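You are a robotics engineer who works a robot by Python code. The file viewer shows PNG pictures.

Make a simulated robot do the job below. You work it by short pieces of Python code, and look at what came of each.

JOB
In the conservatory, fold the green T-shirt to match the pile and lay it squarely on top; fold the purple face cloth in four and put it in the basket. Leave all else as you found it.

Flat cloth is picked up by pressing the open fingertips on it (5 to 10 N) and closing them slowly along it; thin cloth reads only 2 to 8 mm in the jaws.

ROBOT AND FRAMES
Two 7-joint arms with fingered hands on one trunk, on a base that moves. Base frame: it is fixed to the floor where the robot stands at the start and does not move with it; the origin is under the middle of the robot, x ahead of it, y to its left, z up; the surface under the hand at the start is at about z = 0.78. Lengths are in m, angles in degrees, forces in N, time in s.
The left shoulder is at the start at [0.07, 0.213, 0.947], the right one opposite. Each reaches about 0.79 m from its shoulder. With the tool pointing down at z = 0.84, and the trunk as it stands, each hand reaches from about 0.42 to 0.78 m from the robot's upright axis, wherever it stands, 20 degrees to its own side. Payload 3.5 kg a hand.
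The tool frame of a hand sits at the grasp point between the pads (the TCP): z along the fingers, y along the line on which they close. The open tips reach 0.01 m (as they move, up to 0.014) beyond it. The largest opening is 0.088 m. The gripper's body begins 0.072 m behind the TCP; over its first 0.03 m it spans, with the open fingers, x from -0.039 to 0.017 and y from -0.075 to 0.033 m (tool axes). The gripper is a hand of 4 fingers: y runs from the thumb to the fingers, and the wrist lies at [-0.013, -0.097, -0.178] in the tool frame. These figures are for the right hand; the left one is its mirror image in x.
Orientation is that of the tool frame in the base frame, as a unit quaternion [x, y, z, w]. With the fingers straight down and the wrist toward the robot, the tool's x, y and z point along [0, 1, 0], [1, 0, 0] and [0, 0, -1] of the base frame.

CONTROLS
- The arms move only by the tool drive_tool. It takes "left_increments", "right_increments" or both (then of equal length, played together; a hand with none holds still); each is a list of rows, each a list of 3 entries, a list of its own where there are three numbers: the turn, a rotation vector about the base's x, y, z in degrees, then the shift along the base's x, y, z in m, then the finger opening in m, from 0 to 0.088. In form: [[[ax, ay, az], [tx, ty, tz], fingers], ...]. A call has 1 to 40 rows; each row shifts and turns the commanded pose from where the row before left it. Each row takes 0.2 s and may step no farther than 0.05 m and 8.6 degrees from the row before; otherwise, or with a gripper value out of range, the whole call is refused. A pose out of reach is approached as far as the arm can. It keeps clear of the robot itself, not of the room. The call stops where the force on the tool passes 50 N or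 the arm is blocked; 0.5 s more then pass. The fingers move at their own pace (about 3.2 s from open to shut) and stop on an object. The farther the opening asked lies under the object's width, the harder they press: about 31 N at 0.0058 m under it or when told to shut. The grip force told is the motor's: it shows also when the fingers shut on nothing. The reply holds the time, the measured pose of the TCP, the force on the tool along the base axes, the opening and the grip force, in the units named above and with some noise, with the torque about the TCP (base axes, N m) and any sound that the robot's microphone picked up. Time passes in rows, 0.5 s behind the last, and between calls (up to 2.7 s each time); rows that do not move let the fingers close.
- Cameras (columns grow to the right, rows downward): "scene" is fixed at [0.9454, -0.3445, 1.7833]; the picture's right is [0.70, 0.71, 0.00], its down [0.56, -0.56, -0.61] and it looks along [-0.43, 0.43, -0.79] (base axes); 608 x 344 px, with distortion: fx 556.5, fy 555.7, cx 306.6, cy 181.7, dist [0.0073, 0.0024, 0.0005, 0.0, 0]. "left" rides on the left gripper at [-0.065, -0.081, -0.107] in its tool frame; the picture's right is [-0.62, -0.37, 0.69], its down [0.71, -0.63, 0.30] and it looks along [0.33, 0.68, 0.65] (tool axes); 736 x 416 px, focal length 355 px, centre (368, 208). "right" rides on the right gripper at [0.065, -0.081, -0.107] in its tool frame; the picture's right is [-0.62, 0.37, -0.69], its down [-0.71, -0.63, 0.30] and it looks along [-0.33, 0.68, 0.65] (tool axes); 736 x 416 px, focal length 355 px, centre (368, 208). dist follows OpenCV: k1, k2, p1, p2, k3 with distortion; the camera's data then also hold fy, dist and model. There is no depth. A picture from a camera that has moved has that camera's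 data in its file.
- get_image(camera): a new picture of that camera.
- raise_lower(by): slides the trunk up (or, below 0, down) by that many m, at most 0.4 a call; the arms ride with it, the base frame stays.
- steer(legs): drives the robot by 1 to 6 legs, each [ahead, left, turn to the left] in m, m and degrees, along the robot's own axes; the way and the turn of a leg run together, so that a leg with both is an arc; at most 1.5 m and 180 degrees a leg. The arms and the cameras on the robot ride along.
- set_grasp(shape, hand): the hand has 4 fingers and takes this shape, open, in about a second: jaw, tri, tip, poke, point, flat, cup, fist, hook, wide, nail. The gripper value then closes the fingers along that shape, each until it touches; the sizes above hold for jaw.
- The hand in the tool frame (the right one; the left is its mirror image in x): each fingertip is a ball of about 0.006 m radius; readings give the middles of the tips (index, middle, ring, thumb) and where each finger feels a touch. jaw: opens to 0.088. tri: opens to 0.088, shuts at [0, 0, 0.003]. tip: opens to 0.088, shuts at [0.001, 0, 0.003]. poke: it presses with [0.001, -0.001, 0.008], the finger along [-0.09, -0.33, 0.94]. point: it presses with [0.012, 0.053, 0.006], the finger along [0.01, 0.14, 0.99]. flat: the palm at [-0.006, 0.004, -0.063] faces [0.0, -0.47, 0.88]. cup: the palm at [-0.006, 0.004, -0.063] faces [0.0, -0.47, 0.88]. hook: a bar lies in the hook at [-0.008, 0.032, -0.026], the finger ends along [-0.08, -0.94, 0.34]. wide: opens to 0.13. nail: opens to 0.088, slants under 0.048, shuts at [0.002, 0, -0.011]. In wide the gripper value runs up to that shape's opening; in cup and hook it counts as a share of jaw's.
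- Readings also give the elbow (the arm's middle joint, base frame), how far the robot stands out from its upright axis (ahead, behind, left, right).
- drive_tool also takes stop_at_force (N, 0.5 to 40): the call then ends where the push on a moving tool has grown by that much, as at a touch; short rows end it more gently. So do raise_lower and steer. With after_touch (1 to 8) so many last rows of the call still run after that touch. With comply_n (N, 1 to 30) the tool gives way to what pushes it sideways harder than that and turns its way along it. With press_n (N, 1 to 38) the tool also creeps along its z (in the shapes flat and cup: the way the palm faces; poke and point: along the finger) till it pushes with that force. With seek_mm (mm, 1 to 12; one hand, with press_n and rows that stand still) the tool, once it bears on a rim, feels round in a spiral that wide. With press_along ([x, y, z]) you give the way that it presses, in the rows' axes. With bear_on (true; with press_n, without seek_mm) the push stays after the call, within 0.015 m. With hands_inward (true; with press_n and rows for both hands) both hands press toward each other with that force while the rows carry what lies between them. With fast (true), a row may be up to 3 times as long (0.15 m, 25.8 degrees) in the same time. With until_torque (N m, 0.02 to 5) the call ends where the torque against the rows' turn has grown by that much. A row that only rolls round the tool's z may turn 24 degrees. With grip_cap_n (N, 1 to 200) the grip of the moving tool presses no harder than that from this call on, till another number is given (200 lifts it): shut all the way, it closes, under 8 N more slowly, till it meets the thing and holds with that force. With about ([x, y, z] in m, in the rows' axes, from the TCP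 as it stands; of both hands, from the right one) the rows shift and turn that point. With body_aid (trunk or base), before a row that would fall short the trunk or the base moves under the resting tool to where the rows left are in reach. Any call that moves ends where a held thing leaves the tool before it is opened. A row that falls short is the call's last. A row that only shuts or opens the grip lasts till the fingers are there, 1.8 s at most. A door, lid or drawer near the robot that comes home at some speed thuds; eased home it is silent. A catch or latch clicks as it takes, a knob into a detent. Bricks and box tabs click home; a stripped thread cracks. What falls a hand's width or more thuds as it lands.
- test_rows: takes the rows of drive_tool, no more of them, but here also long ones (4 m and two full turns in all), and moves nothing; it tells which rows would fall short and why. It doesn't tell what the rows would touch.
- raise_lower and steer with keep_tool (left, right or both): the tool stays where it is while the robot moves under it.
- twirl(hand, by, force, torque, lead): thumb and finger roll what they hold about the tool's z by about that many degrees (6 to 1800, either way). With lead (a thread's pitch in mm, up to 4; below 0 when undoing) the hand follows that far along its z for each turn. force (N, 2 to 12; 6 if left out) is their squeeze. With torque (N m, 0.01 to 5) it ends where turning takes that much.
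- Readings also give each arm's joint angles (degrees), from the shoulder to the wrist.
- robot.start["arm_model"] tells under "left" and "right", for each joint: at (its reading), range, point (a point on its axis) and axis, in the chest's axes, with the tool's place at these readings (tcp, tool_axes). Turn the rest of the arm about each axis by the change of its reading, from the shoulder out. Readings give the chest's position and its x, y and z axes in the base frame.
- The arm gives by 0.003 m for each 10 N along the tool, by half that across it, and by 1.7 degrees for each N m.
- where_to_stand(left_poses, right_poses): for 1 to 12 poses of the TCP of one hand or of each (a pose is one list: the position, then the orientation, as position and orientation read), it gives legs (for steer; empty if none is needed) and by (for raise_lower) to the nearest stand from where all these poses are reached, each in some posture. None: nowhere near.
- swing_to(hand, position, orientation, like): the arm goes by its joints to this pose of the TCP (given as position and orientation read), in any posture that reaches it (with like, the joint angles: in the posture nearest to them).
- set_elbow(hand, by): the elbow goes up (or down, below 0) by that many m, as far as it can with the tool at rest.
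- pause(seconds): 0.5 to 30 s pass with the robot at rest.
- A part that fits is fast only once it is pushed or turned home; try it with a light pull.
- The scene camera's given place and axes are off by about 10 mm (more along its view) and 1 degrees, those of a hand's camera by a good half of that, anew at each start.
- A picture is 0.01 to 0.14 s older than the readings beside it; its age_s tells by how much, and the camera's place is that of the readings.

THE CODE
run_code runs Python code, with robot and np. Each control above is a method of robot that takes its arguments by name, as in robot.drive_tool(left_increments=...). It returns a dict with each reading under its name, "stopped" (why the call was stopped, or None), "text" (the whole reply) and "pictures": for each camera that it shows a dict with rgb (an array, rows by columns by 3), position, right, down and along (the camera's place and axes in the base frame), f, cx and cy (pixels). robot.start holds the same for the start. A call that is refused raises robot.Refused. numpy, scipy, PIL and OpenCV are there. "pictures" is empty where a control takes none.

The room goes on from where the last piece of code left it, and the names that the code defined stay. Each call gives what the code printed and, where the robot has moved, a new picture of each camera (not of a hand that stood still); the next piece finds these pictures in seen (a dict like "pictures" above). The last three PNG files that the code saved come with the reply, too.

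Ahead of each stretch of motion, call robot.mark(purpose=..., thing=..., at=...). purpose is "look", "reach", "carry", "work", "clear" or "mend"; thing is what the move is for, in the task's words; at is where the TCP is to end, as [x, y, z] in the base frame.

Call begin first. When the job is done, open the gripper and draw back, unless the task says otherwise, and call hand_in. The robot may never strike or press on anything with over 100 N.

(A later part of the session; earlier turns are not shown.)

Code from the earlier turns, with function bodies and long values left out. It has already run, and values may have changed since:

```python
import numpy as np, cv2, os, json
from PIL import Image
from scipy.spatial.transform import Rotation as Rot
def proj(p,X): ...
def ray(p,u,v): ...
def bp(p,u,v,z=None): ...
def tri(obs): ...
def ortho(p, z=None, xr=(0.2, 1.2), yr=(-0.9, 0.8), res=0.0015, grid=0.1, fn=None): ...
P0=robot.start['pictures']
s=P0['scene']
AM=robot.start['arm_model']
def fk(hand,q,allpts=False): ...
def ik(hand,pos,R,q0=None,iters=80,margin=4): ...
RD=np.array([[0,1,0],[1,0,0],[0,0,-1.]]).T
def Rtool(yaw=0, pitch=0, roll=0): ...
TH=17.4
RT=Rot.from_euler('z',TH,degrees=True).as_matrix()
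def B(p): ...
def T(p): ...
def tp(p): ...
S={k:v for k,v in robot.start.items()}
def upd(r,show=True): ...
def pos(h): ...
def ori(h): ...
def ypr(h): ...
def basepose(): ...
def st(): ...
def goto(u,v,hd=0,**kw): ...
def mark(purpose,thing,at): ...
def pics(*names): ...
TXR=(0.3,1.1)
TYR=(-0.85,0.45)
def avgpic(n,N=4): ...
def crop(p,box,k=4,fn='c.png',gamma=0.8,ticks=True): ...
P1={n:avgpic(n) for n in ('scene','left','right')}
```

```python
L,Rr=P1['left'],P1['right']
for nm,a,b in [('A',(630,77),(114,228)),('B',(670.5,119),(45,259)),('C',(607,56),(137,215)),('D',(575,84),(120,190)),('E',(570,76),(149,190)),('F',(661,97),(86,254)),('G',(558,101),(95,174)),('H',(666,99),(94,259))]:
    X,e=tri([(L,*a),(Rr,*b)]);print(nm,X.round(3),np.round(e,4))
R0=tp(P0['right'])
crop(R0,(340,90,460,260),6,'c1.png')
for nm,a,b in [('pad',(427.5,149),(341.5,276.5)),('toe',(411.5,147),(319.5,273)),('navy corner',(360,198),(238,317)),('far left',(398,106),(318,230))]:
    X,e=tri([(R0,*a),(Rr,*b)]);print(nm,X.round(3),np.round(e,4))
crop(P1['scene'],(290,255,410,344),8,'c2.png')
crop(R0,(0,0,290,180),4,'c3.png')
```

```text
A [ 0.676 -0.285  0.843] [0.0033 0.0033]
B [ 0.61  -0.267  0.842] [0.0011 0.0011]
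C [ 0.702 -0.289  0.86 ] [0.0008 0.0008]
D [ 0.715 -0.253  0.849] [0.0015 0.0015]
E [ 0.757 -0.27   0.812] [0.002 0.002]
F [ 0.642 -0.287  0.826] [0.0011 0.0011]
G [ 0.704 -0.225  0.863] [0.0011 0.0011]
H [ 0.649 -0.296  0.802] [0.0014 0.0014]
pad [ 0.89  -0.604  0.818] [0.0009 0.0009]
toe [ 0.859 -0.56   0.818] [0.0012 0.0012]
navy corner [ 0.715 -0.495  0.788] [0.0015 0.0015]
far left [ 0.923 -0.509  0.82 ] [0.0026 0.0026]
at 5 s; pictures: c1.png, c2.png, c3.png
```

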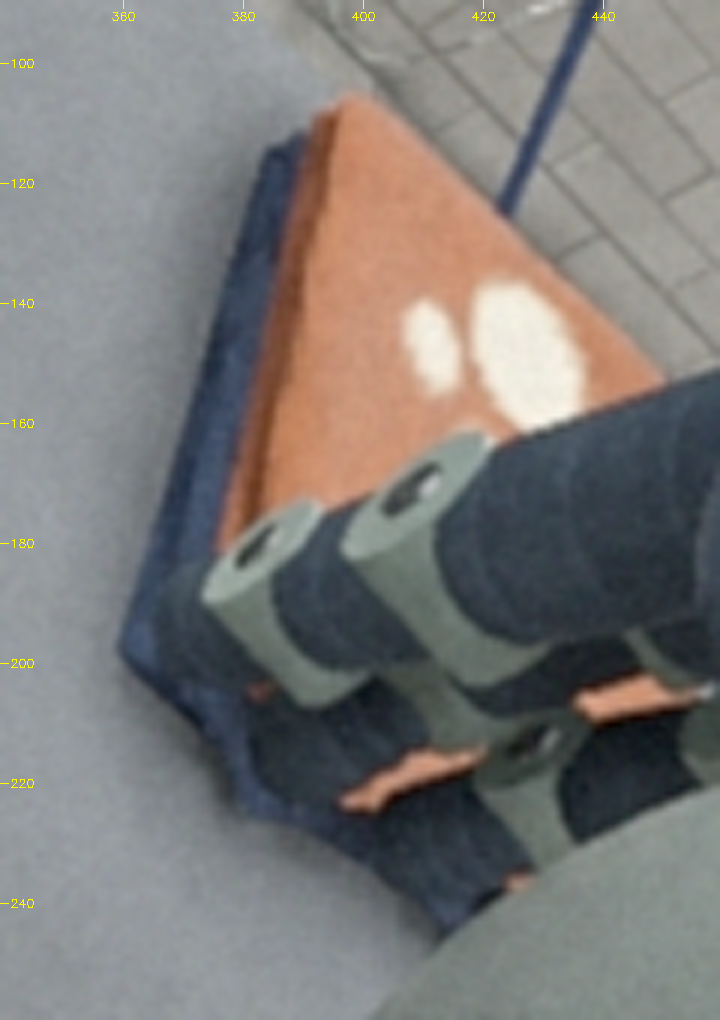

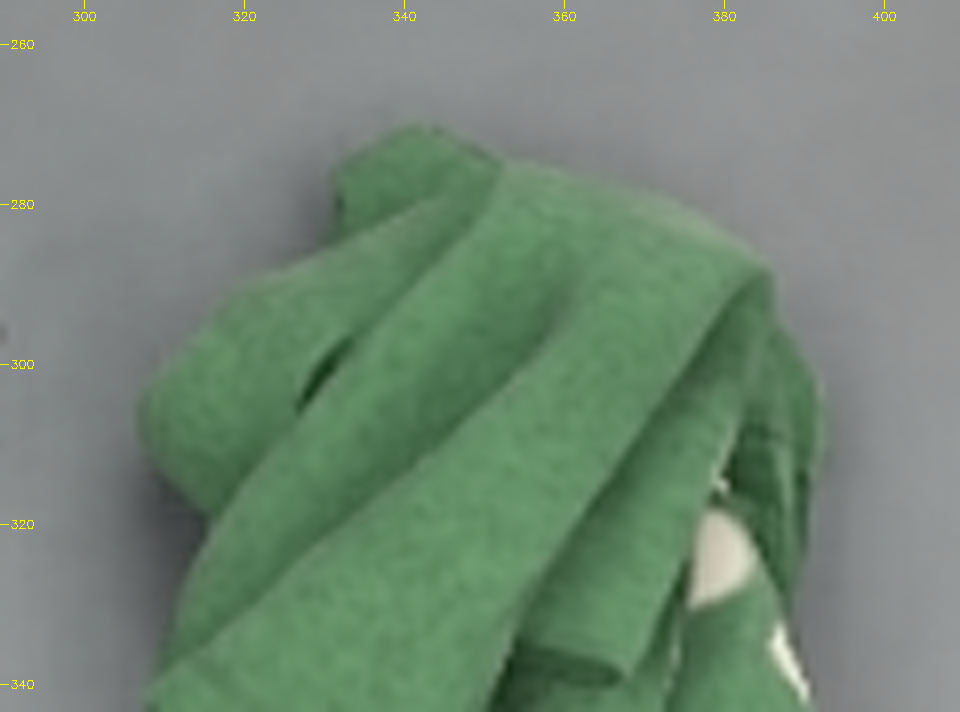

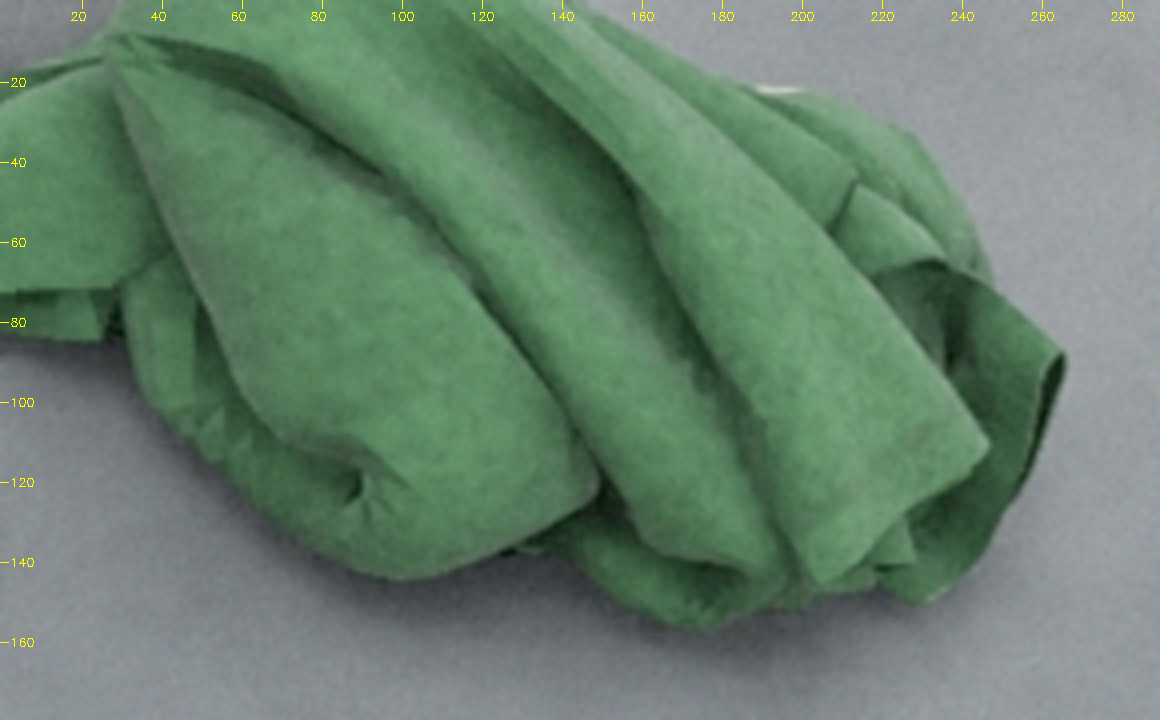

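```python
from scipy.interpolate import PchipInterpolator
GAP={'left':0.088,'right':0.088}
def K(p=None,o=None,g=None): return dict(p=p,o=o,g=g)
def plan(keys,step=0.04,astep=7.5,start=None):
    """keys: list of {'left':K,'right':K,'n':rows}; flowing path through them (table frame)"""
    hands=[h for h in ('left','right') if any(h in k for k in keys)]
    cur={h:np.r_[pos(h),ypr(h)] if start is None else np.array(start[h],float) for h in hands}; g={h:GAP[h] for h in hands}
    V={h:[cur[h].copy()] for h in hands}; G={h:[] for h in hands}; ns=[]
    for k in keys:
        n=1
        for h in hands:
            x=V[h][-1].copy()
            if h in k:
                if k[h]['p'] is not None: x[:3]=k[h]['p']
                if k[h]['o'] is not None: x[3:]=k[h]['o']
                if k[h]['g'] is not None: g[h]=k[h]['g']
            a=np.degrees(Rot.from_matrix(Rtool(*x[3:])@Rtool(*V[h][-1][3:]).T).magnitude())
            n=max(n,np.linalg.norm(x[:3]-V[h][-1][:3])/k.get('step',step),a/astep)
            V[h].append(x);G[h].append(g[h])
        ns.append(k.get('n',int(np.ceil(n-1e-6))))
    for _ in range(30):
        ts=np.r_[0,np.cumsum(ns)]; rows={}; bad=set()
        for h in hands:
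            X=PchipInterpolator(ts,np.array(V[h]),axis=0)(np.arange(ts[-1]+1)); rr=[]
            for i in range(ts[-1]):
                seg=int(np.searchsorted(ts,i,side='right')-1)
                d=B(X[i+1,:3]-X[i,:3]); w=np.degrees(B(Rot.from_matrix(Rtool(*X[i+1,3:])@Rtool(*X[i,3:]).T).as_rotvec()))
                if np.linalg.norm(d)>0.0495 or np.linalg.norm(w)>8.5: bad.add(seg)
                rr.append([w.tolist(),d.tolist(),float(G[h][seg])])
            rows[h+'_increments']=rr
        if not bad: break
        for s_ in bad: ns[s_]+=1
    return rows
def run(rows,show=True,**kw):
    n=len(next(iter(rows.values())))
    for i in range(0,n,40):
        r=robot.drive_tool(**{k:v[i:i+40] for k,v in rows.items()},**kw)
        for k,v in rows.items(): GAP[k.split('_')[0]]=v[i:i+40][-1][2]
        upd(r,False)
        if r['stopped']: break
    if show: st()
    global LAST; LAST=r
    return r
def go(keys,step=0.04,astep=7.5,show=True,**kw): return run(plan(keys,step,astep),show,**kw)
def test(keys,step=0.04,start=None):
    rows=plan(keys,step,start=start); r=robot.test_rows(**{k:v[:40] for k,v in rows.items()}); print(len(next(iter(rows.values()))),'rows:',r['text'][:900])
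def still(hs,n,g,**kw):
    return run({h+'_increments':[[[0,0,0],[0,0,0],g]]*n for h in hs},**kw)
test([{'right':K([0.645,-0.245,0.92],[0,0,0])},{'right':K([0.645,-0.245,0.825])},{'right':K([0.64,-0.22,1.1],[0,10,0])},{'right':K([0.62,-0.24,1.36],[10,45,0])}])
mark('reach','green T-shirt',[0.645,-0.245,0.90])
r=go([{'right':K([0.635,-0.27,1.05],[0,0,0])},{'right':K([0.645,-0.245,0.90],[0,0,0])}])
print(r['text']); print(r['pictures'].keys())
```

```text
27 rows: every row is in reach
right fingertips at the last pose, as now bent (base frame): [[0.694, -0.025, 1.391], [0.702, -0.037, 1.391], [0.707, -0.05, 1.393], [0.634, -0.062, 1.322]]
t 7.9 stopped None base [ 0.065 -0.223  0.5  ] chest z 1.1512
  left [ 0.5084 -0.0733  1.1353] ypr [ 0.5 -0.1 -0.1] F [ 0.1 -0.  -0.1] gap 0.0876 grip 0.0 q [152, 35, 65, 121, 70, -12, -6]
  right [ 0.6456 -0.2482  0.8985] ypr [ 0.1 -0.1  0.3] F [ 0.1 -0.   0. ] gap 0.0876 grip 0.1 q [113, 5, 51, 87, 49, 12, -7]
t: 7.9
left_position: [0.507, 0.0821, 1.1353]
left_orientation: [0.588, 0.808, -0.001, 0.0]
left_force: [0.1, 0.0, -0.1]
left_torque: [-0.01, 0.01, -0.01]
left_finger_gap: 0.0876
left_finger_force: 0.0
left_shape: jaw
left_fingertips: [[-0.005, 0.0495, 0.0026], [0.0092, 0.0496, 0.0032], [0.0226, 0.0504, -0.0001], [0.0001, -0.0494, 0.0011]]
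left_joint angles: [152.4, 34.6, 64.7, 120.9, 70.5, -12.5, -6.0]
left_elbow: [0.2051, 0.209, 1.3681]
right_position: [0.6903, -0.0438, 0.8985]
right_orientation: [0.591, 0.806, 0.001, -0.003]
right_force: [0.1, 0.0, 0.0]
right_torque: [0.0, 0.02, 0.0]
right_finger_gap: 0.0876
right_finger_force: 0.1
right_shape: jaw
right_fingertips: [[0.005, 0.0489, 0.0024], [-0.009, 0.0499, 0.0028], [-0.0226, 0.0497, -0.0005], [0.0001, -0.0493, 0.0012]]
right_joint angles: [112.8, 4.6, 51.1, 86.8, 49.2, 12.1, -6.7]
right_elbow: [0.523, -0.29, 1.2429]
right joints allow a turn about the tool's z of: [50.0, -120.0]
trunk travel left (down, up): [-0.709, 0.131]
robot x, y, heading: [0.1283, -0.193, 17.9]
stands out: [0.65, 0.26, 0.43, 0.28]
chest position: [0.1279, -0.1918, 1.1512]
chest axes: [[0.9517, 0.3069, -0.0031], [-0.3069, 0.9517, -0.0006], [0.0028, 0.0016, 1.0]]
dict_keys([])
at 8 s; pictures: scene, right
```

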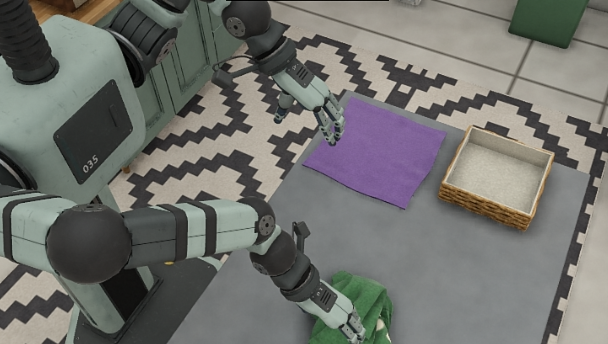

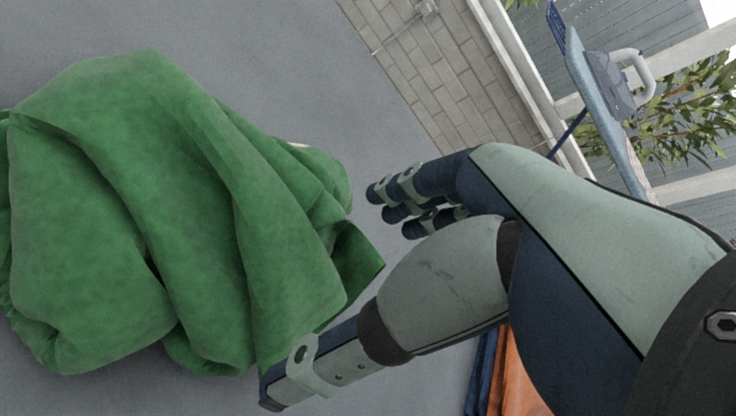

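```python
R2=avgpic('right');L2=avgpic('left')
crop(R2,(130,60,430,416),3,'c1.png')
X,e=tri([(R2,347,301),(P1['right'],114,228)]);print('A',X.round(3),e)
for z in (0.83,0.845,0.86):
    for nm,d in (('thumb',[-0.049,0,0]),('index',[0.049,0.005,0]),('ring',[0.05,-0.023,0])):
        print(z,nm,proj(R2,np.array([0.645,-0.245,z])+d)[0].round(),proj(L2,np.array([0.645,-0.245,z])+d)[0].round())
crop(L2,(480,20,736,270),4,'c2.png')
```

```text
A [ 0.678 -0.285  0.835] [0.004437942970907792, 0.004437942970907725]
0.83 thumb [209. 385.] [663. 151.]
0.83 index [309. 229.] [582. 110.]
0.83 ring [339. 258.] [601.  90.]
0.845 thumb [223. 386.] [661. 144.]
0.845 index [323. 223.] [578. 104.]
0.845 ring [354. 253.] [598.  83.]
0.86 thumb [240. 387.] [658. 138.]
0.86 index [339. 215.] [574.  97.]
0.86 ring [370. 247.] [594.  76.]
at 8 s; pictures: c1.png, c2.png
```

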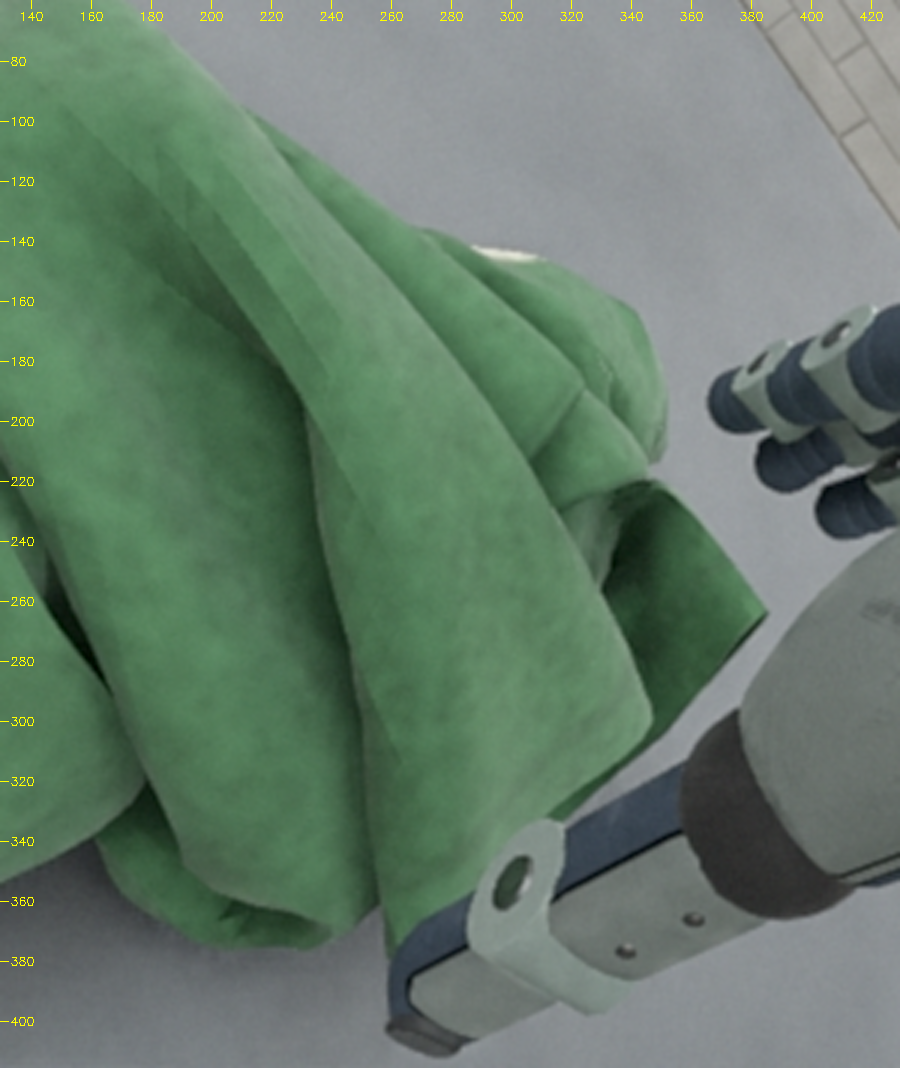

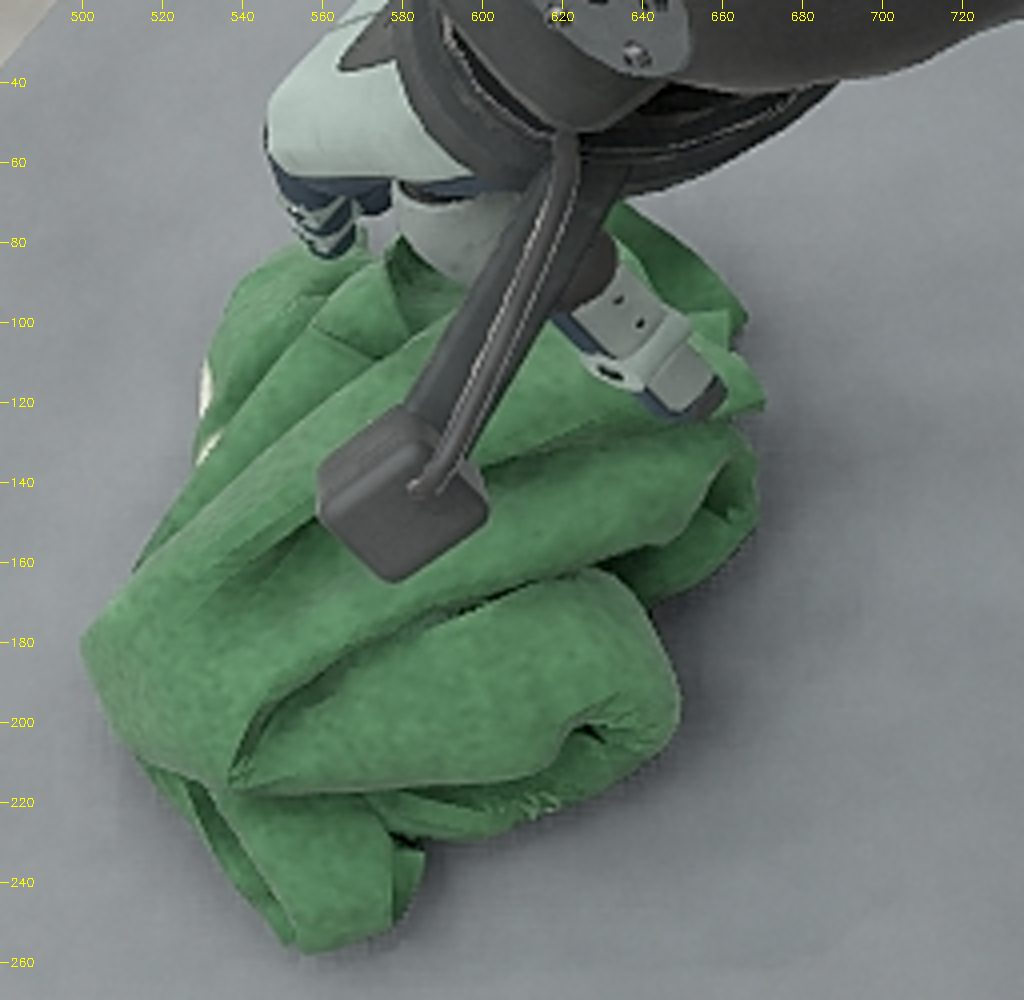

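```python
mark('reach','green T-shirt',[0.652,-0.243,0.828])
go([{'right':K([0.652,-0.243,0.828],[0,0,0],0.08)}],step=0.025)
still(['right'],2,0.0)
mark('work','green T-shirt',[0.65,-0.2,1.02])
go([{'right':K([0.65,-0.2,1.02],[0,8,0])}],step=0.035)
```

```text
t 9.0 stopped None base [ 0.065 -0.223  0.5  ] chest z 1.1512
  left [ 0.5085 -0.0731  1.1352] ypr [ 0.5 -0.1 -0.1] F [-0.3  0.2 -0.1] gap 0.0876 grip 0.2 q [152, 35, 65, 121, 70, -12, -6]
  right [ 0.6523 -0.2422  0.8276] ypr [0.  0.1 0.1] F [ 0.2 -0.3  0.2] gap 0.0799 grip 0.1 q [103, 0, 46, 79, 44, 16, -8]
t 13.7 stopped None base [ 0.065 -0.223  0.5  ] chest z 1.1512
  left [ 0.5084 -0.0732  1.1353] ypr [ 0.5 -0.1 -0.1] F [-0.   0.3 -0.1] gap 0.0876 grip 0.0 q [152, 35, 65, 121, 70, -12, -6]
  right [ 0.6516 -0.2422  0.8274] ypr [ 0.1  0.2 -0. ] F [0.2 0.  0.3] gap 0.0162 grip 31.1 q [103, 0, 46, 80, 44, 16, -8]
t 15.6 stopped None base [ 0.065 -0.223  0.5  ] chest z 1.1514
  left [ 0.5089 -0.0733  1.135 ] ypr [ 0.5 -0.1 -0.1] F [-0.1 -0.2 -0.2] gap 0.0876 grip 0.1 q [152, 34, 65, 121, 70, -12, -6]
  right [ 0.6509 -0.2004  1.0198] ypr [-0.2  8.  -0.2] F [ 0.2 -0.1 -0.6] gap 0.0161 grip 31.1 q [126, -2, 58, 85, 58, 7, -2]
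at 16 s; pictures: scene, right
```

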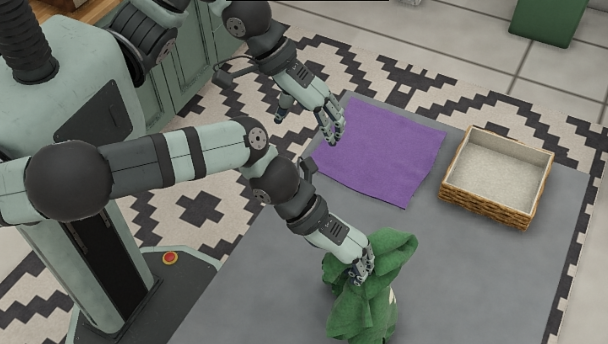

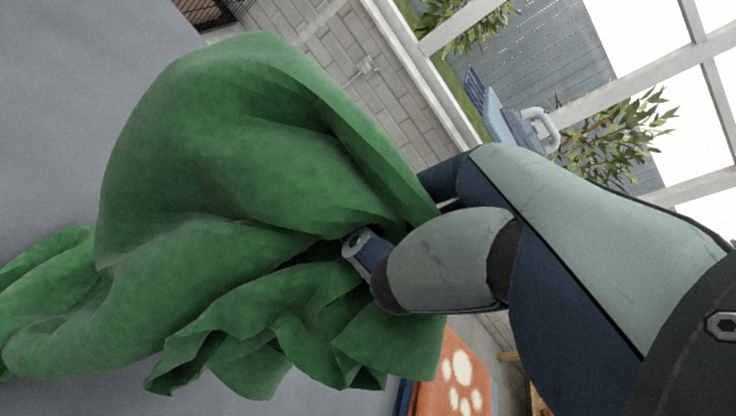

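```python
mark('work','green T-shirt',[0.64,-0.25,1.34])
go([{'right':K([0.64,-0.25,1.34],[10,35,0])}],step=0.045)
Pn={n:avgpic(n,2) for n in ('scene','left','right')}
Image.fromarray(Pn['left']['rgb']).resize((1472,832),Image.LANCZOS).save('c1.png')
crop(Pn['scene'],(250,100,500,344),4,'c2.png')
```

```text
t 18.5 stopped None base [ 0.065 -0.223  0.5  ] chest z 1.1527
  left [ 0.5085 -0.0734  1.1353] ypr [ 0.5 -0.1 -0.1] F [-0.  -0.1  0. ] gap 0.0876 grip 0.1 q [152, 34, 64, 121, 70, -12, -6]
  right [ 0.6383 -0.2486  1.3389] ypr [10.1 35.1 -0.2] F [ 0.3 -0.2 -0.6] gap 0.0162 grip 31.2 q [154, 16, 66, 87, 55, 3, -23]
at 19 s; pictures: scene, right, c1.png, c2.png
```

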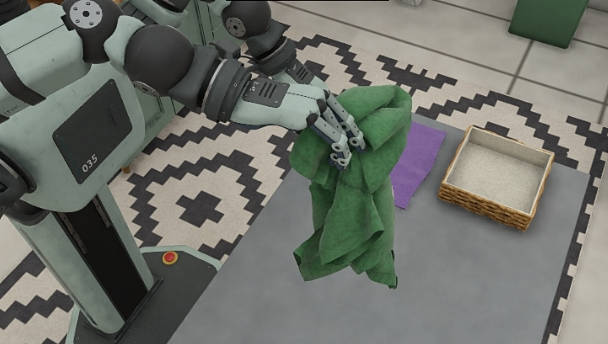

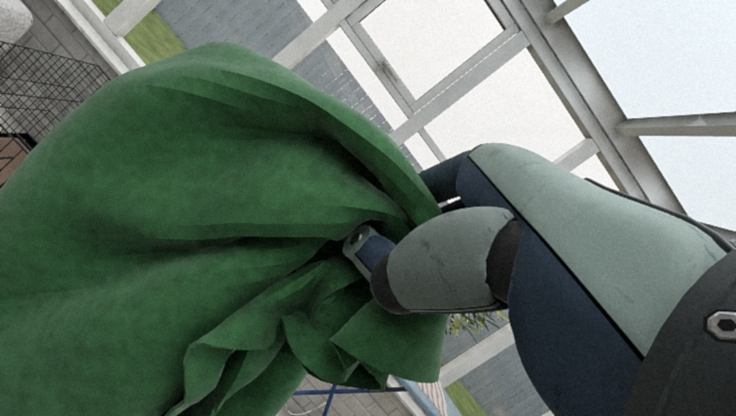

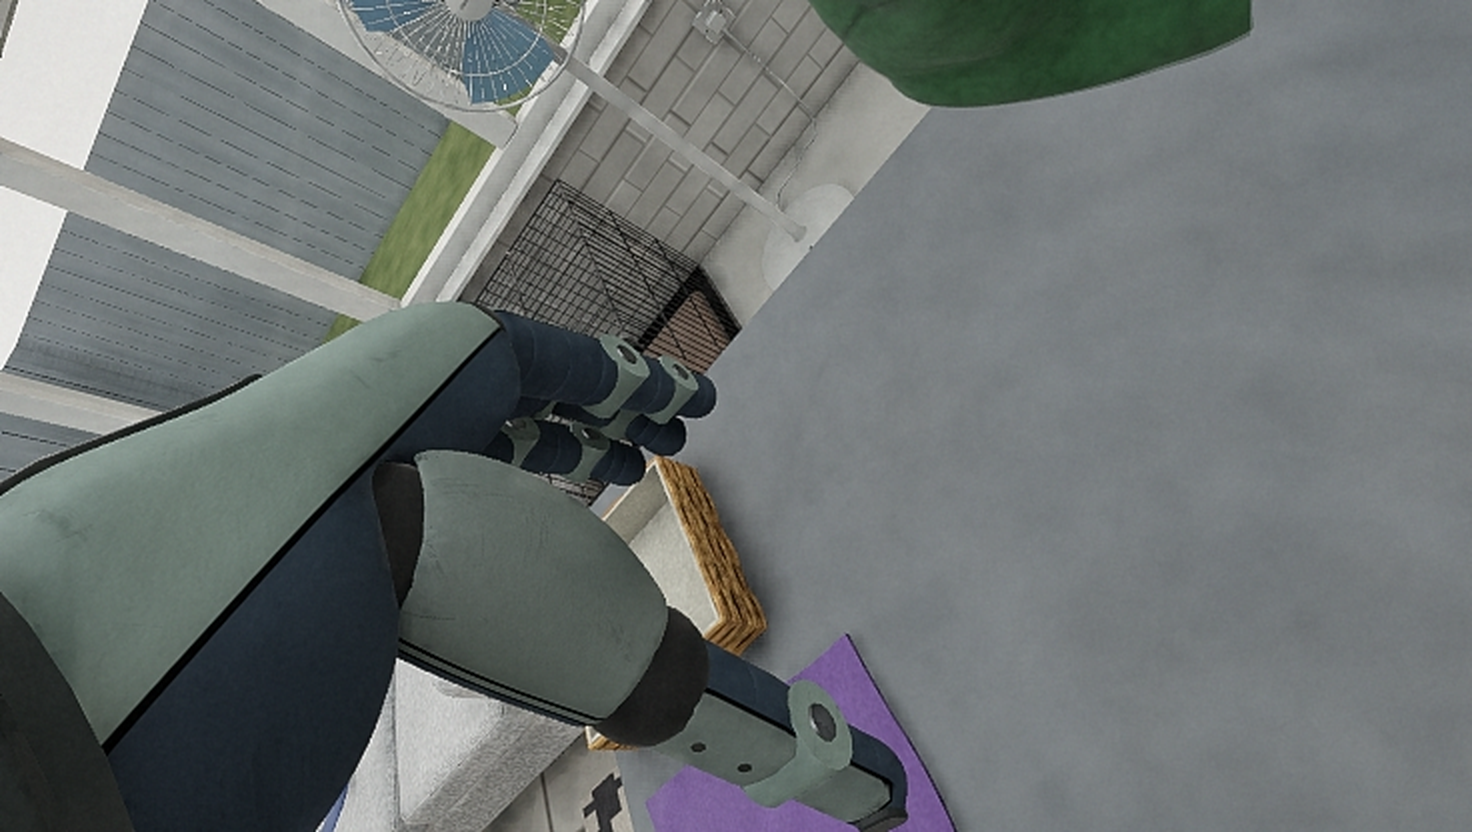

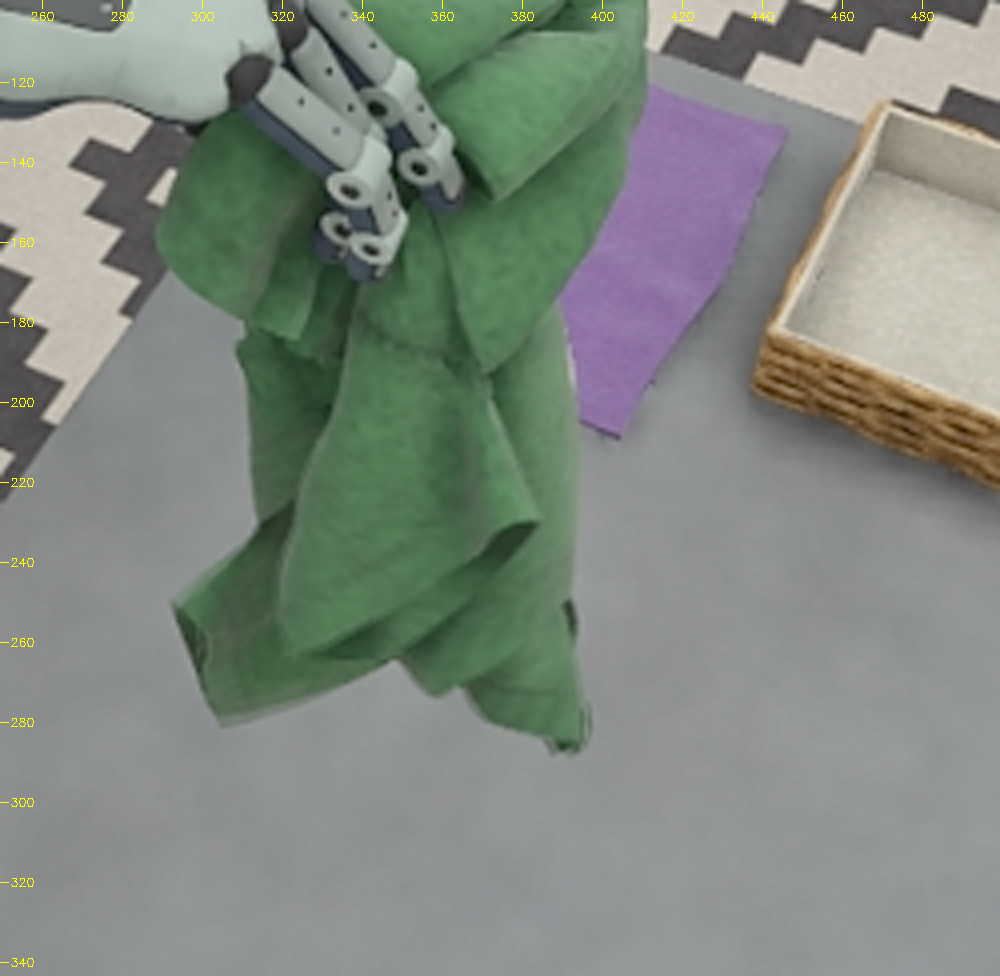

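```python
CAM={'left':dict(p=[-0.065,-0.081,-0.107],r=[-0.62,-0.37,0.69],d=[0.71,-0.63,0.30],a=[0.33,0.68,0.65]),
     'right':dict(p=[0.065,-0.081,-0.107],r=[-0.62,0.37,-0.69],d=[-0.71,-0.63,0.30],a=[-0.33,0.68,0.65])}
def vcam(h,p,o):
    R=Rtool(*o);c=CAM[h]
    return dict(position=np.array(p)+R@c['p'],right=R@c['r'],down=R@c['d'],along=R@c['a'],f=354.7,cx=368,cy=208)
def reach(h,p,o,base=None,cz=None,q0=None):
    b=basepose() if base is None else base; cz=S['chest position'][2] if cz is None else cz
    Rb=Rot.from_euler('z',b[2],degrees=True).as_matrix()
    return ik(h,Rb.T@(np.array(p)-[b[0],b[1],cz]),Rb.T@Rtool(*o),S[h+'_joint angles'] if q0 is None else q0)
pts=np.array([[0.64,-0.25,1.34],[0.64,-0.15,1.34],[0.64,-0.2,1.15],[0.64,-0.2,0.92],[0.55,-0.25,1.0],[0.73,-0.2,1.0]])
for p,o in [([0.5,0.05,1.1],[-50,55,0]),([0.5,0.05,1.1],[-40,60,0]),([0.52,0.08,1.1],[-55,65,0]),([0.55,0.08,1.1],[-60,60,0]),([0.55,0.08,1.1],[-60,70,0]),([0.6,0.08,1.1],[-70,65,0])]:
    q,e=reach('left',p,o);print(p,o,round(e,4),q.round(),proj(vcam('left',p,o),pts)[0].round().tolist())
```

```text
[0.5, 0.05, 1.1] [-50, 55, 0] 0.0001 [141. 108.  48. 122.  16. -30. -98.] [[369.0, 25.0], [311.0, 50.0], [458.0, 139.0], [630.0, 289.0], [660.0, 159.0], [514.0, 262.0]]
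[0.5, 0.05, 1.1] [-40, 60, 0] 0.0002 [ 136.  114.   48.  130.    9.  -18. -101.] [[412.0, -1.0], [351.0, 33.0], [507.0, 117.0], [711.0, 284.0], [756.0, 132.0], [573.0, 249.0]]
[0.52, 0.08, 1.1] [-55, 65, 0] 0.0 [152. 105.  27. 109.  -1. -45. -97.] [[417.0, 63.0], [364.0, 78.0], [500.0, 164.0], [689.0, 328.0], [715.0, 187.0], [555.0, 298.0]]
[0.55, 0.08, 1.1] [-60, 60, 0] 0.0003 [133.  84.  28.  97. -32. -48. -79.] [[393.0, 45.0], [340.0, 56.0], [481.0, 148.0], [663.0, 305.0], [687.0, 168.0], [533.0, 283.0]]
[0.55, 0.08, 1.1] [-60, 70, 0] 0.0 [116.  75.  28.  90. -66. -42. -65.] [[432.0, 80.0], [379.0, 87.0], [517.0, 178.0], [728.0, 362.0], [750.0, 206.0], [573.0, 326.0]]
[0.6, 0.08, 1.1] [-70, 65, 0] 0.0003 [ 82.  63.  73.  61. -67. -62. -46.] [[406.0, 68.0], [356.0, 65.0], [495.0, 164.0], [693.0, 338.0], [708.0, 191.0], [544.0, 315.0]]
at 19 s; pictures: none, as the robot has not moved
```

```python
mark('reach','green T-shirt',[0.51,0.05,1.1])
go([{'left':K([0.51,0.05,1.1],[-50,55,0])}])
def view(p,center,up=(0,0,1),f=700,size=(900,1000),fn='v.png',gamma=0.75,ticks=True):
    # upright re-rendering of a picture, looking at center
    a=np.array(center)-p['position'];a/=np.linalg.norm(a); r=np.cross(a,up);r/=np.linalg.norm(r); d=np.cross(a,r)
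    W,H=size; q=dict(position=p['position'],right=r,down=d,along=a,f=f,cx=W/2,cy=H/2)
    U,V=np.meshgrid(np.arange(W),np.arange(H))
    X=p['position']+a+((U-W/2)/f)[...,None]*r+((V-H/2)/f)[...,None]*d
    uv,dep=proj(p,X); uv[dep<0.02]=-100
    im=cv2.remap(np.ascontiguousarray(p['rgb']),uv[...,0].astype(np.float32),uv[...,1].astype(np.float32),cv2.INTER_CUBIC)
    im=np.ascontiguousarray(((im/255.)**gamma*255).astype(np.uint8)); q['rgb']=im.copy()
    if ticks:
        for x in range(100,W,100): cv2.line(im,(x,0),(x,8),(255,255,0),1);cv2.putText(im,str(x),(x-12,20),0,0.4,(255,255,0),1)
        for y in range(100,H,100): cv2.line(im,(0,y),(8,y),(255,255,0),1);cv2.putText(im,str(y),(10,y+4),0,0.4,(255,255,0),1)
    if fn: Image.fromarray(im).save(fn)
    return q
Pn={n:avgpic(n,3) for n in ('scene','left','right')}
VL=view(Pn['left'],[0.64,-0.2,1.15],f=800,fn='c1.png')
VS=view(Pn['scene'],[0.64,-0.2,1.15],f=2000,fn='c2.png')
```

```text
t 22.2 stopped None base [ 0.065 -0.223  0.5  ] chest z 1.1527
  left [0.5093 0.05   1.1001] ypr [-49.8  55.1  -0.4] F [ 1.3 -1.5  1.7] gap 0.0876 grip 0.0 q [143, 107, 44, 121, 14, -30, -99]
  right [ 0.638  -0.2478  1.3395] ypr [10.1 35.1 -0.2] F [ 0.4 -0.1 -0.7] gap 0.0162 grip 30.3 q [154, 16, 66, 87, 55, 3, -23]
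at 23 s; pictures: scene, left, c1.png, c2.png
```

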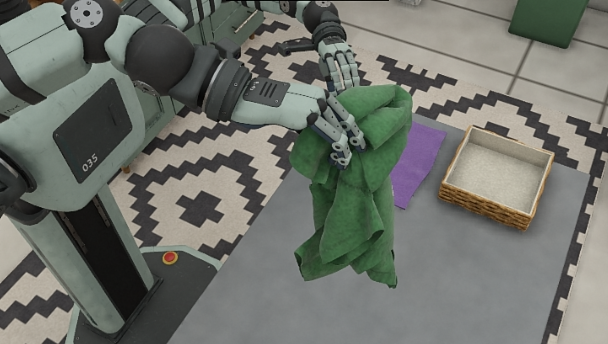

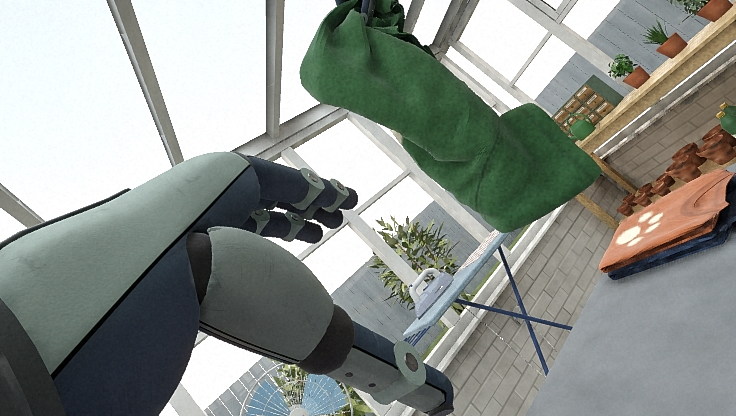

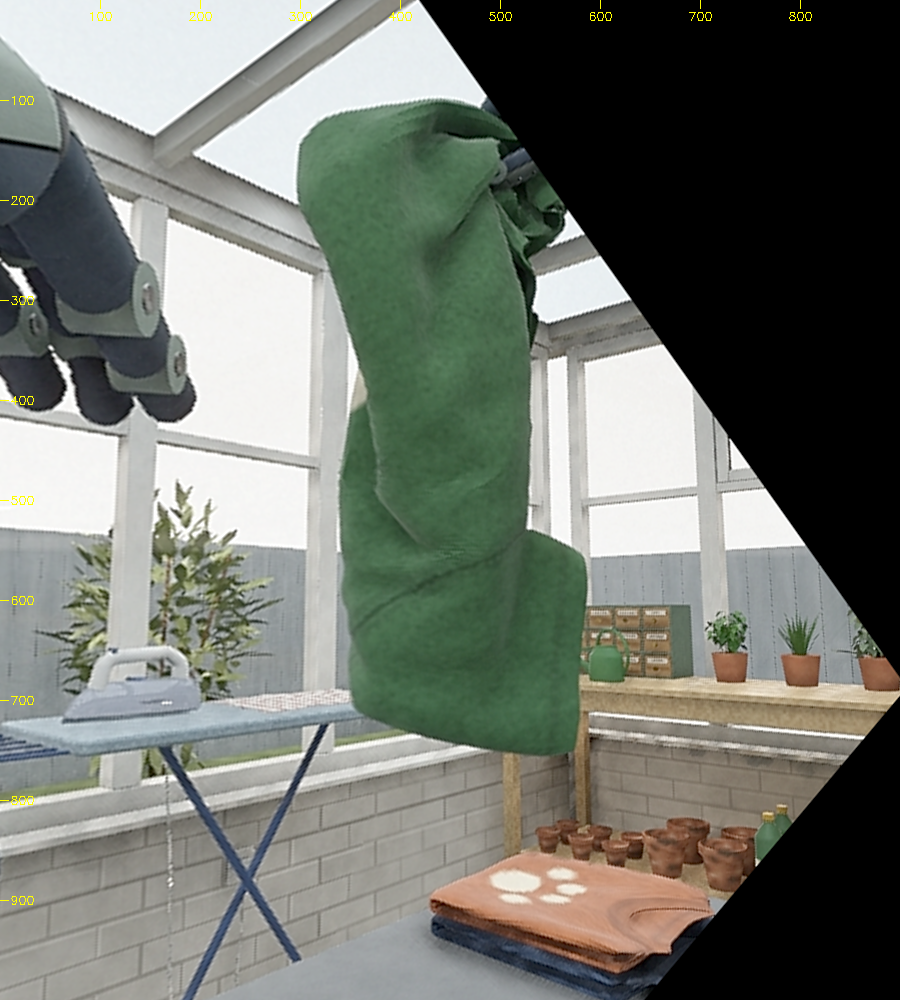

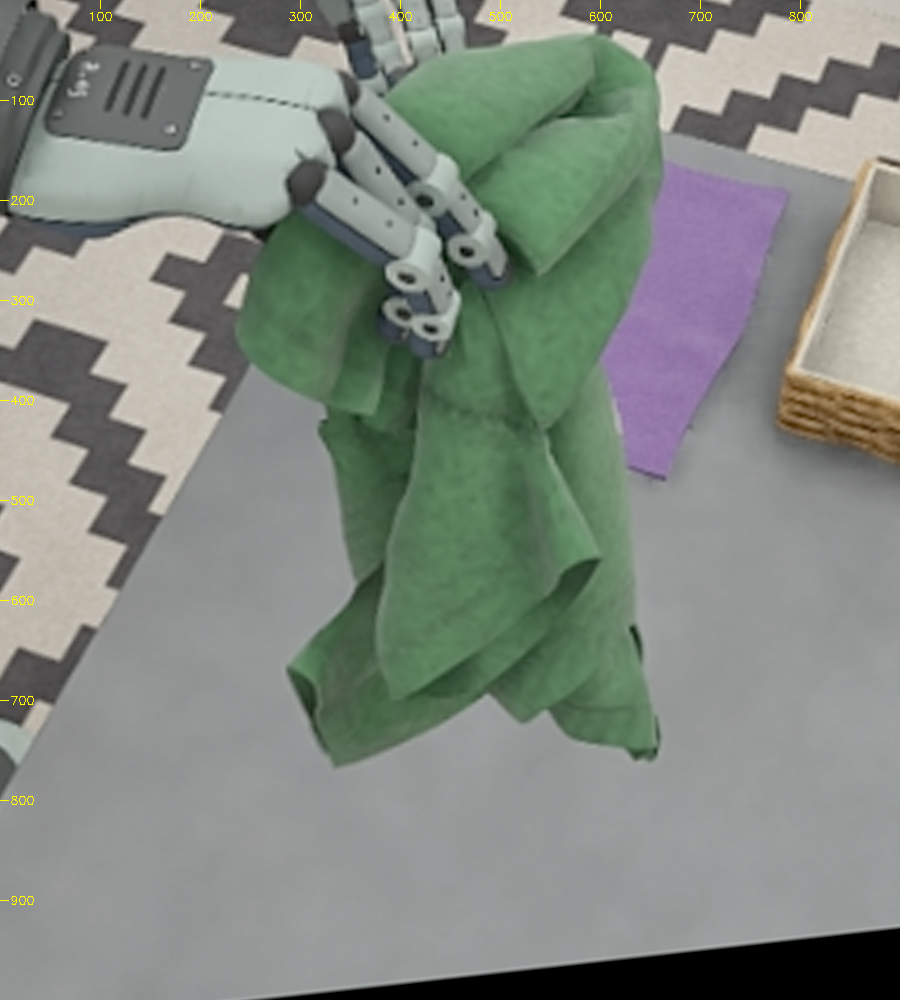

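```python
def epi(pa,ua,pb,ds):
    d=ray(pa,*ua); X=pa['position']+np.outer(ds,d); return np.c_[X.round(3),proj(pb,X)[0].round()]
for nm,a,b in [('cuff top',(574,752),(335,766)),('cuff low',(583,560),(290,668)),('armpit',(525,533),(380,570))]:
    X,e=tri([(VL,*a),(VS,*b)]);print(nm,X.round(3),np.round(e,4))
np.set_printoptions(suppress=True,linewidth=160)
for ua in [(357,712),(350,622),(450,740)]:
    print(ua);print(epi(VL,ua,VS,np.arange(0.34,0.56,0.03)))
for ua in [(655,755),(525,720),(635,628)]:
    print(ua);print(epi(VS,ua,VL,np.arange(0.76,0.96,0.03)))
_=view(Pn['left'],[0.62,-0.2,1.03],f=1600,fn='c1.png',gamma=0.55)
VS2=view(avgpic('scene',8),[0.64,-0.2,1.05],f=3500,fn='c2.png',gamma=0.9)
```

```text
cuff top [ 0.61  -0.263  1.019] [0.0018 0.0018]
cuff low [ 0.605 -0.275  1.121] [0.0016 0.0016]
armpit [ 0.62  -0.233  1.134] [0.0034 0.0034]
(357, 712)
[[  0.62   -0.119   1.053 474.    472.   ]
 [  0.642  -0.139   1.049 504.    526.   ]
 [  0.664  -0.159   1.045 534.    582.   ]
 [  0.686  -0.179   1.041 566.    639.   ]
 [  0.707  -0.2     1.038 598.    697.   ]
 [  0.729  -0.22    1.034 632.    758.   ]
 [  0.751  -0.24    1.03  666.    820.   ]
 [  0.773  -0.26    1.027 701.    884.   ]]
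(350, 622)
[[  0.624  -0.118   1.089 485.    425.   ]
 [  0.647  -0.138   1.088 517.    476.   ]
 [  0.669  -0.158   1.088 550.    529.   ]
 [  0.691  -0.178   1.087 584.    583.   ]
 [  0.713  -0.199   1.087 620.    640.   ]
 [  0.735  -0.219   1.086 657.    699.   ]
 [  0.758  -0.239   1.086 696.    760.   ]
 [  0.78   -0.259   1.085 735.    823.   ]]
(450, 740)
[[  0.592  -0.144   1.041 395.    511.   ]
 [  0.611  -0.166   1.037 417.    569.   ]
 [  0.63   -0.189   1.032 439.    628.   ]
 [  0.65   -0.211   1.027 462.    689.   ]
 [  0.669  -0.234   1.023 485.    752.   ]
 [  0.688  -0.256   1.018 509.    816.   ]
 [  0.708  -0.279   1.013 534.    883.   ]
 [  0.727  -0.301   1.009 560.    951.   ]]
(655, 755)
[[  0.744  -0.257   1.113 385.    579.   ]
 [  0.742  -0.243   1.087 371.    621.   ]
 [  0.74   -0.229   1.06  357.    665.   ]
 [  0.738  -0.215   1.034 341.    712.   ]
 [  0.736  -0.201   1.007 324.    762.   ]
 [  0.734  -0.187   0.981 306.    816.   ]
 [  0.732  -0.173   0.954 287.    873.   ]]
(525, 720)
[[  0.694  -0.262   1.116 449.    572.   ]
 [  0.69   -0.249   1.09  439.    616.   ]
 [  0.686  -0.235   1.064 428.    663.   ]
 [  0.682  -0.221   1.037 417.    713.   ]
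 [  0.678  -0.207   1.011 405.    767.   ]
 [  0.674  -0.193   0.985 391.    825.   ]
 [  0.67   -0.18    0.958 377.    889.   ]]
(635, 628)
[[  0.723  -0.221   1.136 368.    539.   ]
 [  0.72   -0.205   1.11  351.    581.   ]
 [  0.717  -0.19    1.085 334.    626.   ]
 [  0.714  -0.174   1.059 315.    674.   ]
 [  0.711  -0.159   1.034 294.    727.   ]
 [  0.708  -0.143   1.008 272.    784.   ]
 [  0.705  -0.128   0.983 247.    847.   ]]
at 27 s; pictures: c1.png, c2.png
```

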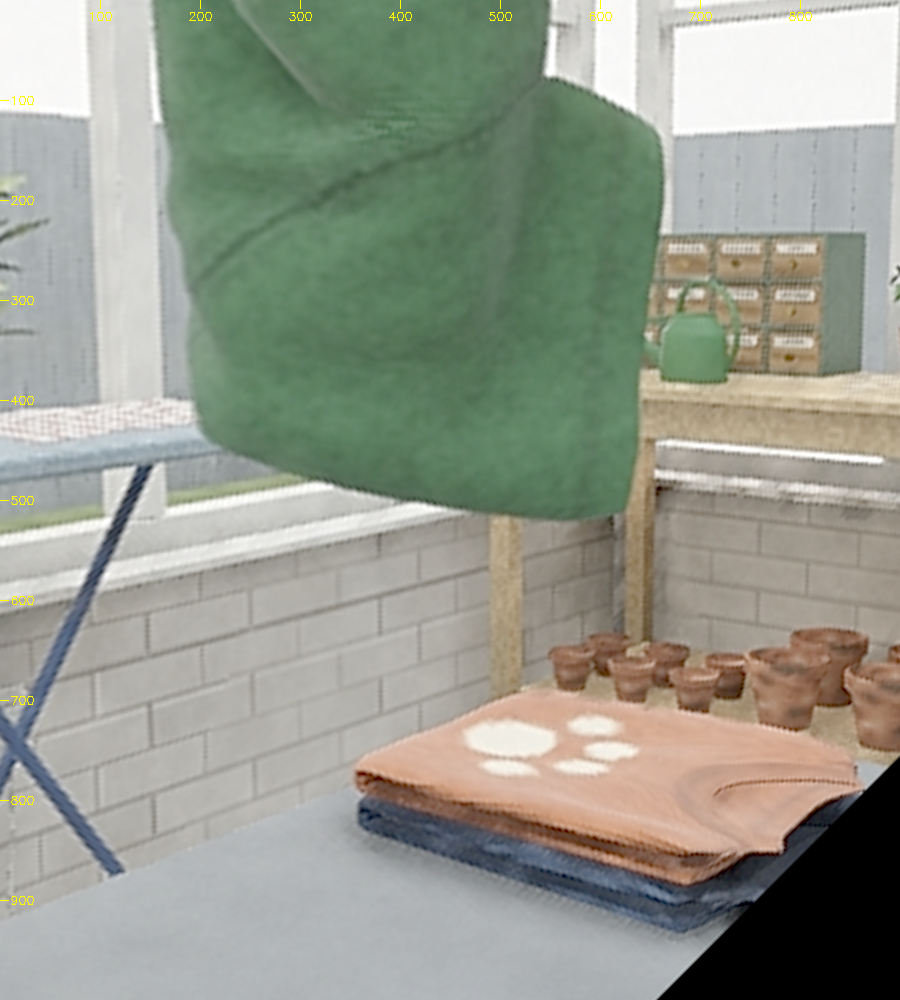

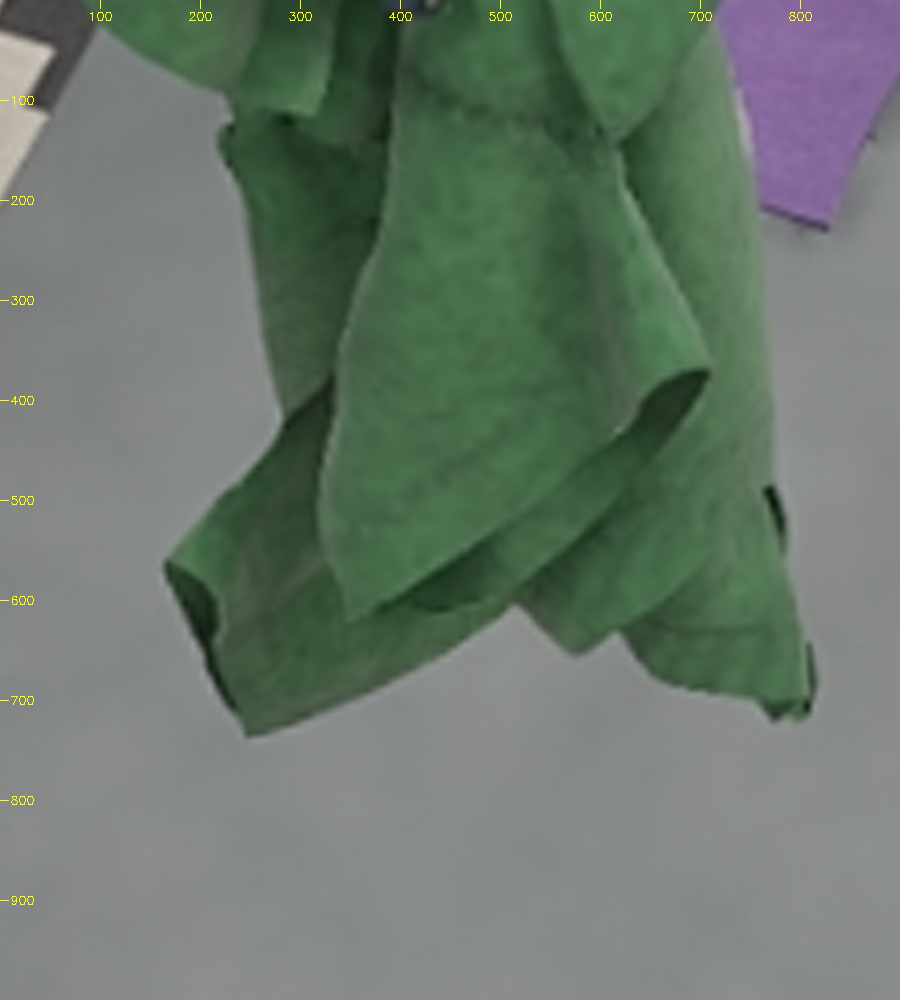

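```python
keys=[{'left':K([0.64,-0.04,1.05],[12,0,-85],0.07)}]
test(keys+[{'left':K([0.675,-0.18,1.05])}])
mark('reach','green T-shirt',[0.64,-0.04,1.05])
go(keys)
PL1=Pn['left']
Pn={n:avgpic(n,3) for n in ('scene','left')}
VL2=view(Pn['left'],[0.67,-0.2,1.07],f=800,fn='c1.png',gamma=0.6)
```

```text
20 rows: every row is in reach
left fingertips at the last pose, as now bent (base frame): [[0.742, 0.052, 1.054], [0.742, 0.052, 1.04], [0.74, 0.056, 1.027], [0.655, 0.004, 1.049]]
t 32.7 stopped None base [ 0.065 -0.223  0.5  ] chest z 1.1527
  left [ 0.6394 -0.0407  1.0494] ypr [ 12.1  -0.1 -84.8] F [ 1.  -1.8  0.9] gap 0.0713 grip 0.1 q [105, 64, 47, 104, -26, -4, -4]
  right [ 0.6382 -0.2481  1.3394] ypr [10.1 35.1 -0.2] F [ 0.1 -0.1 -0.8] gap 0.0162 grip 31.1 q [154, 16, 66, 87, 55, 3, -23]
at 33 s; pictures: scene, left, c1.png
```

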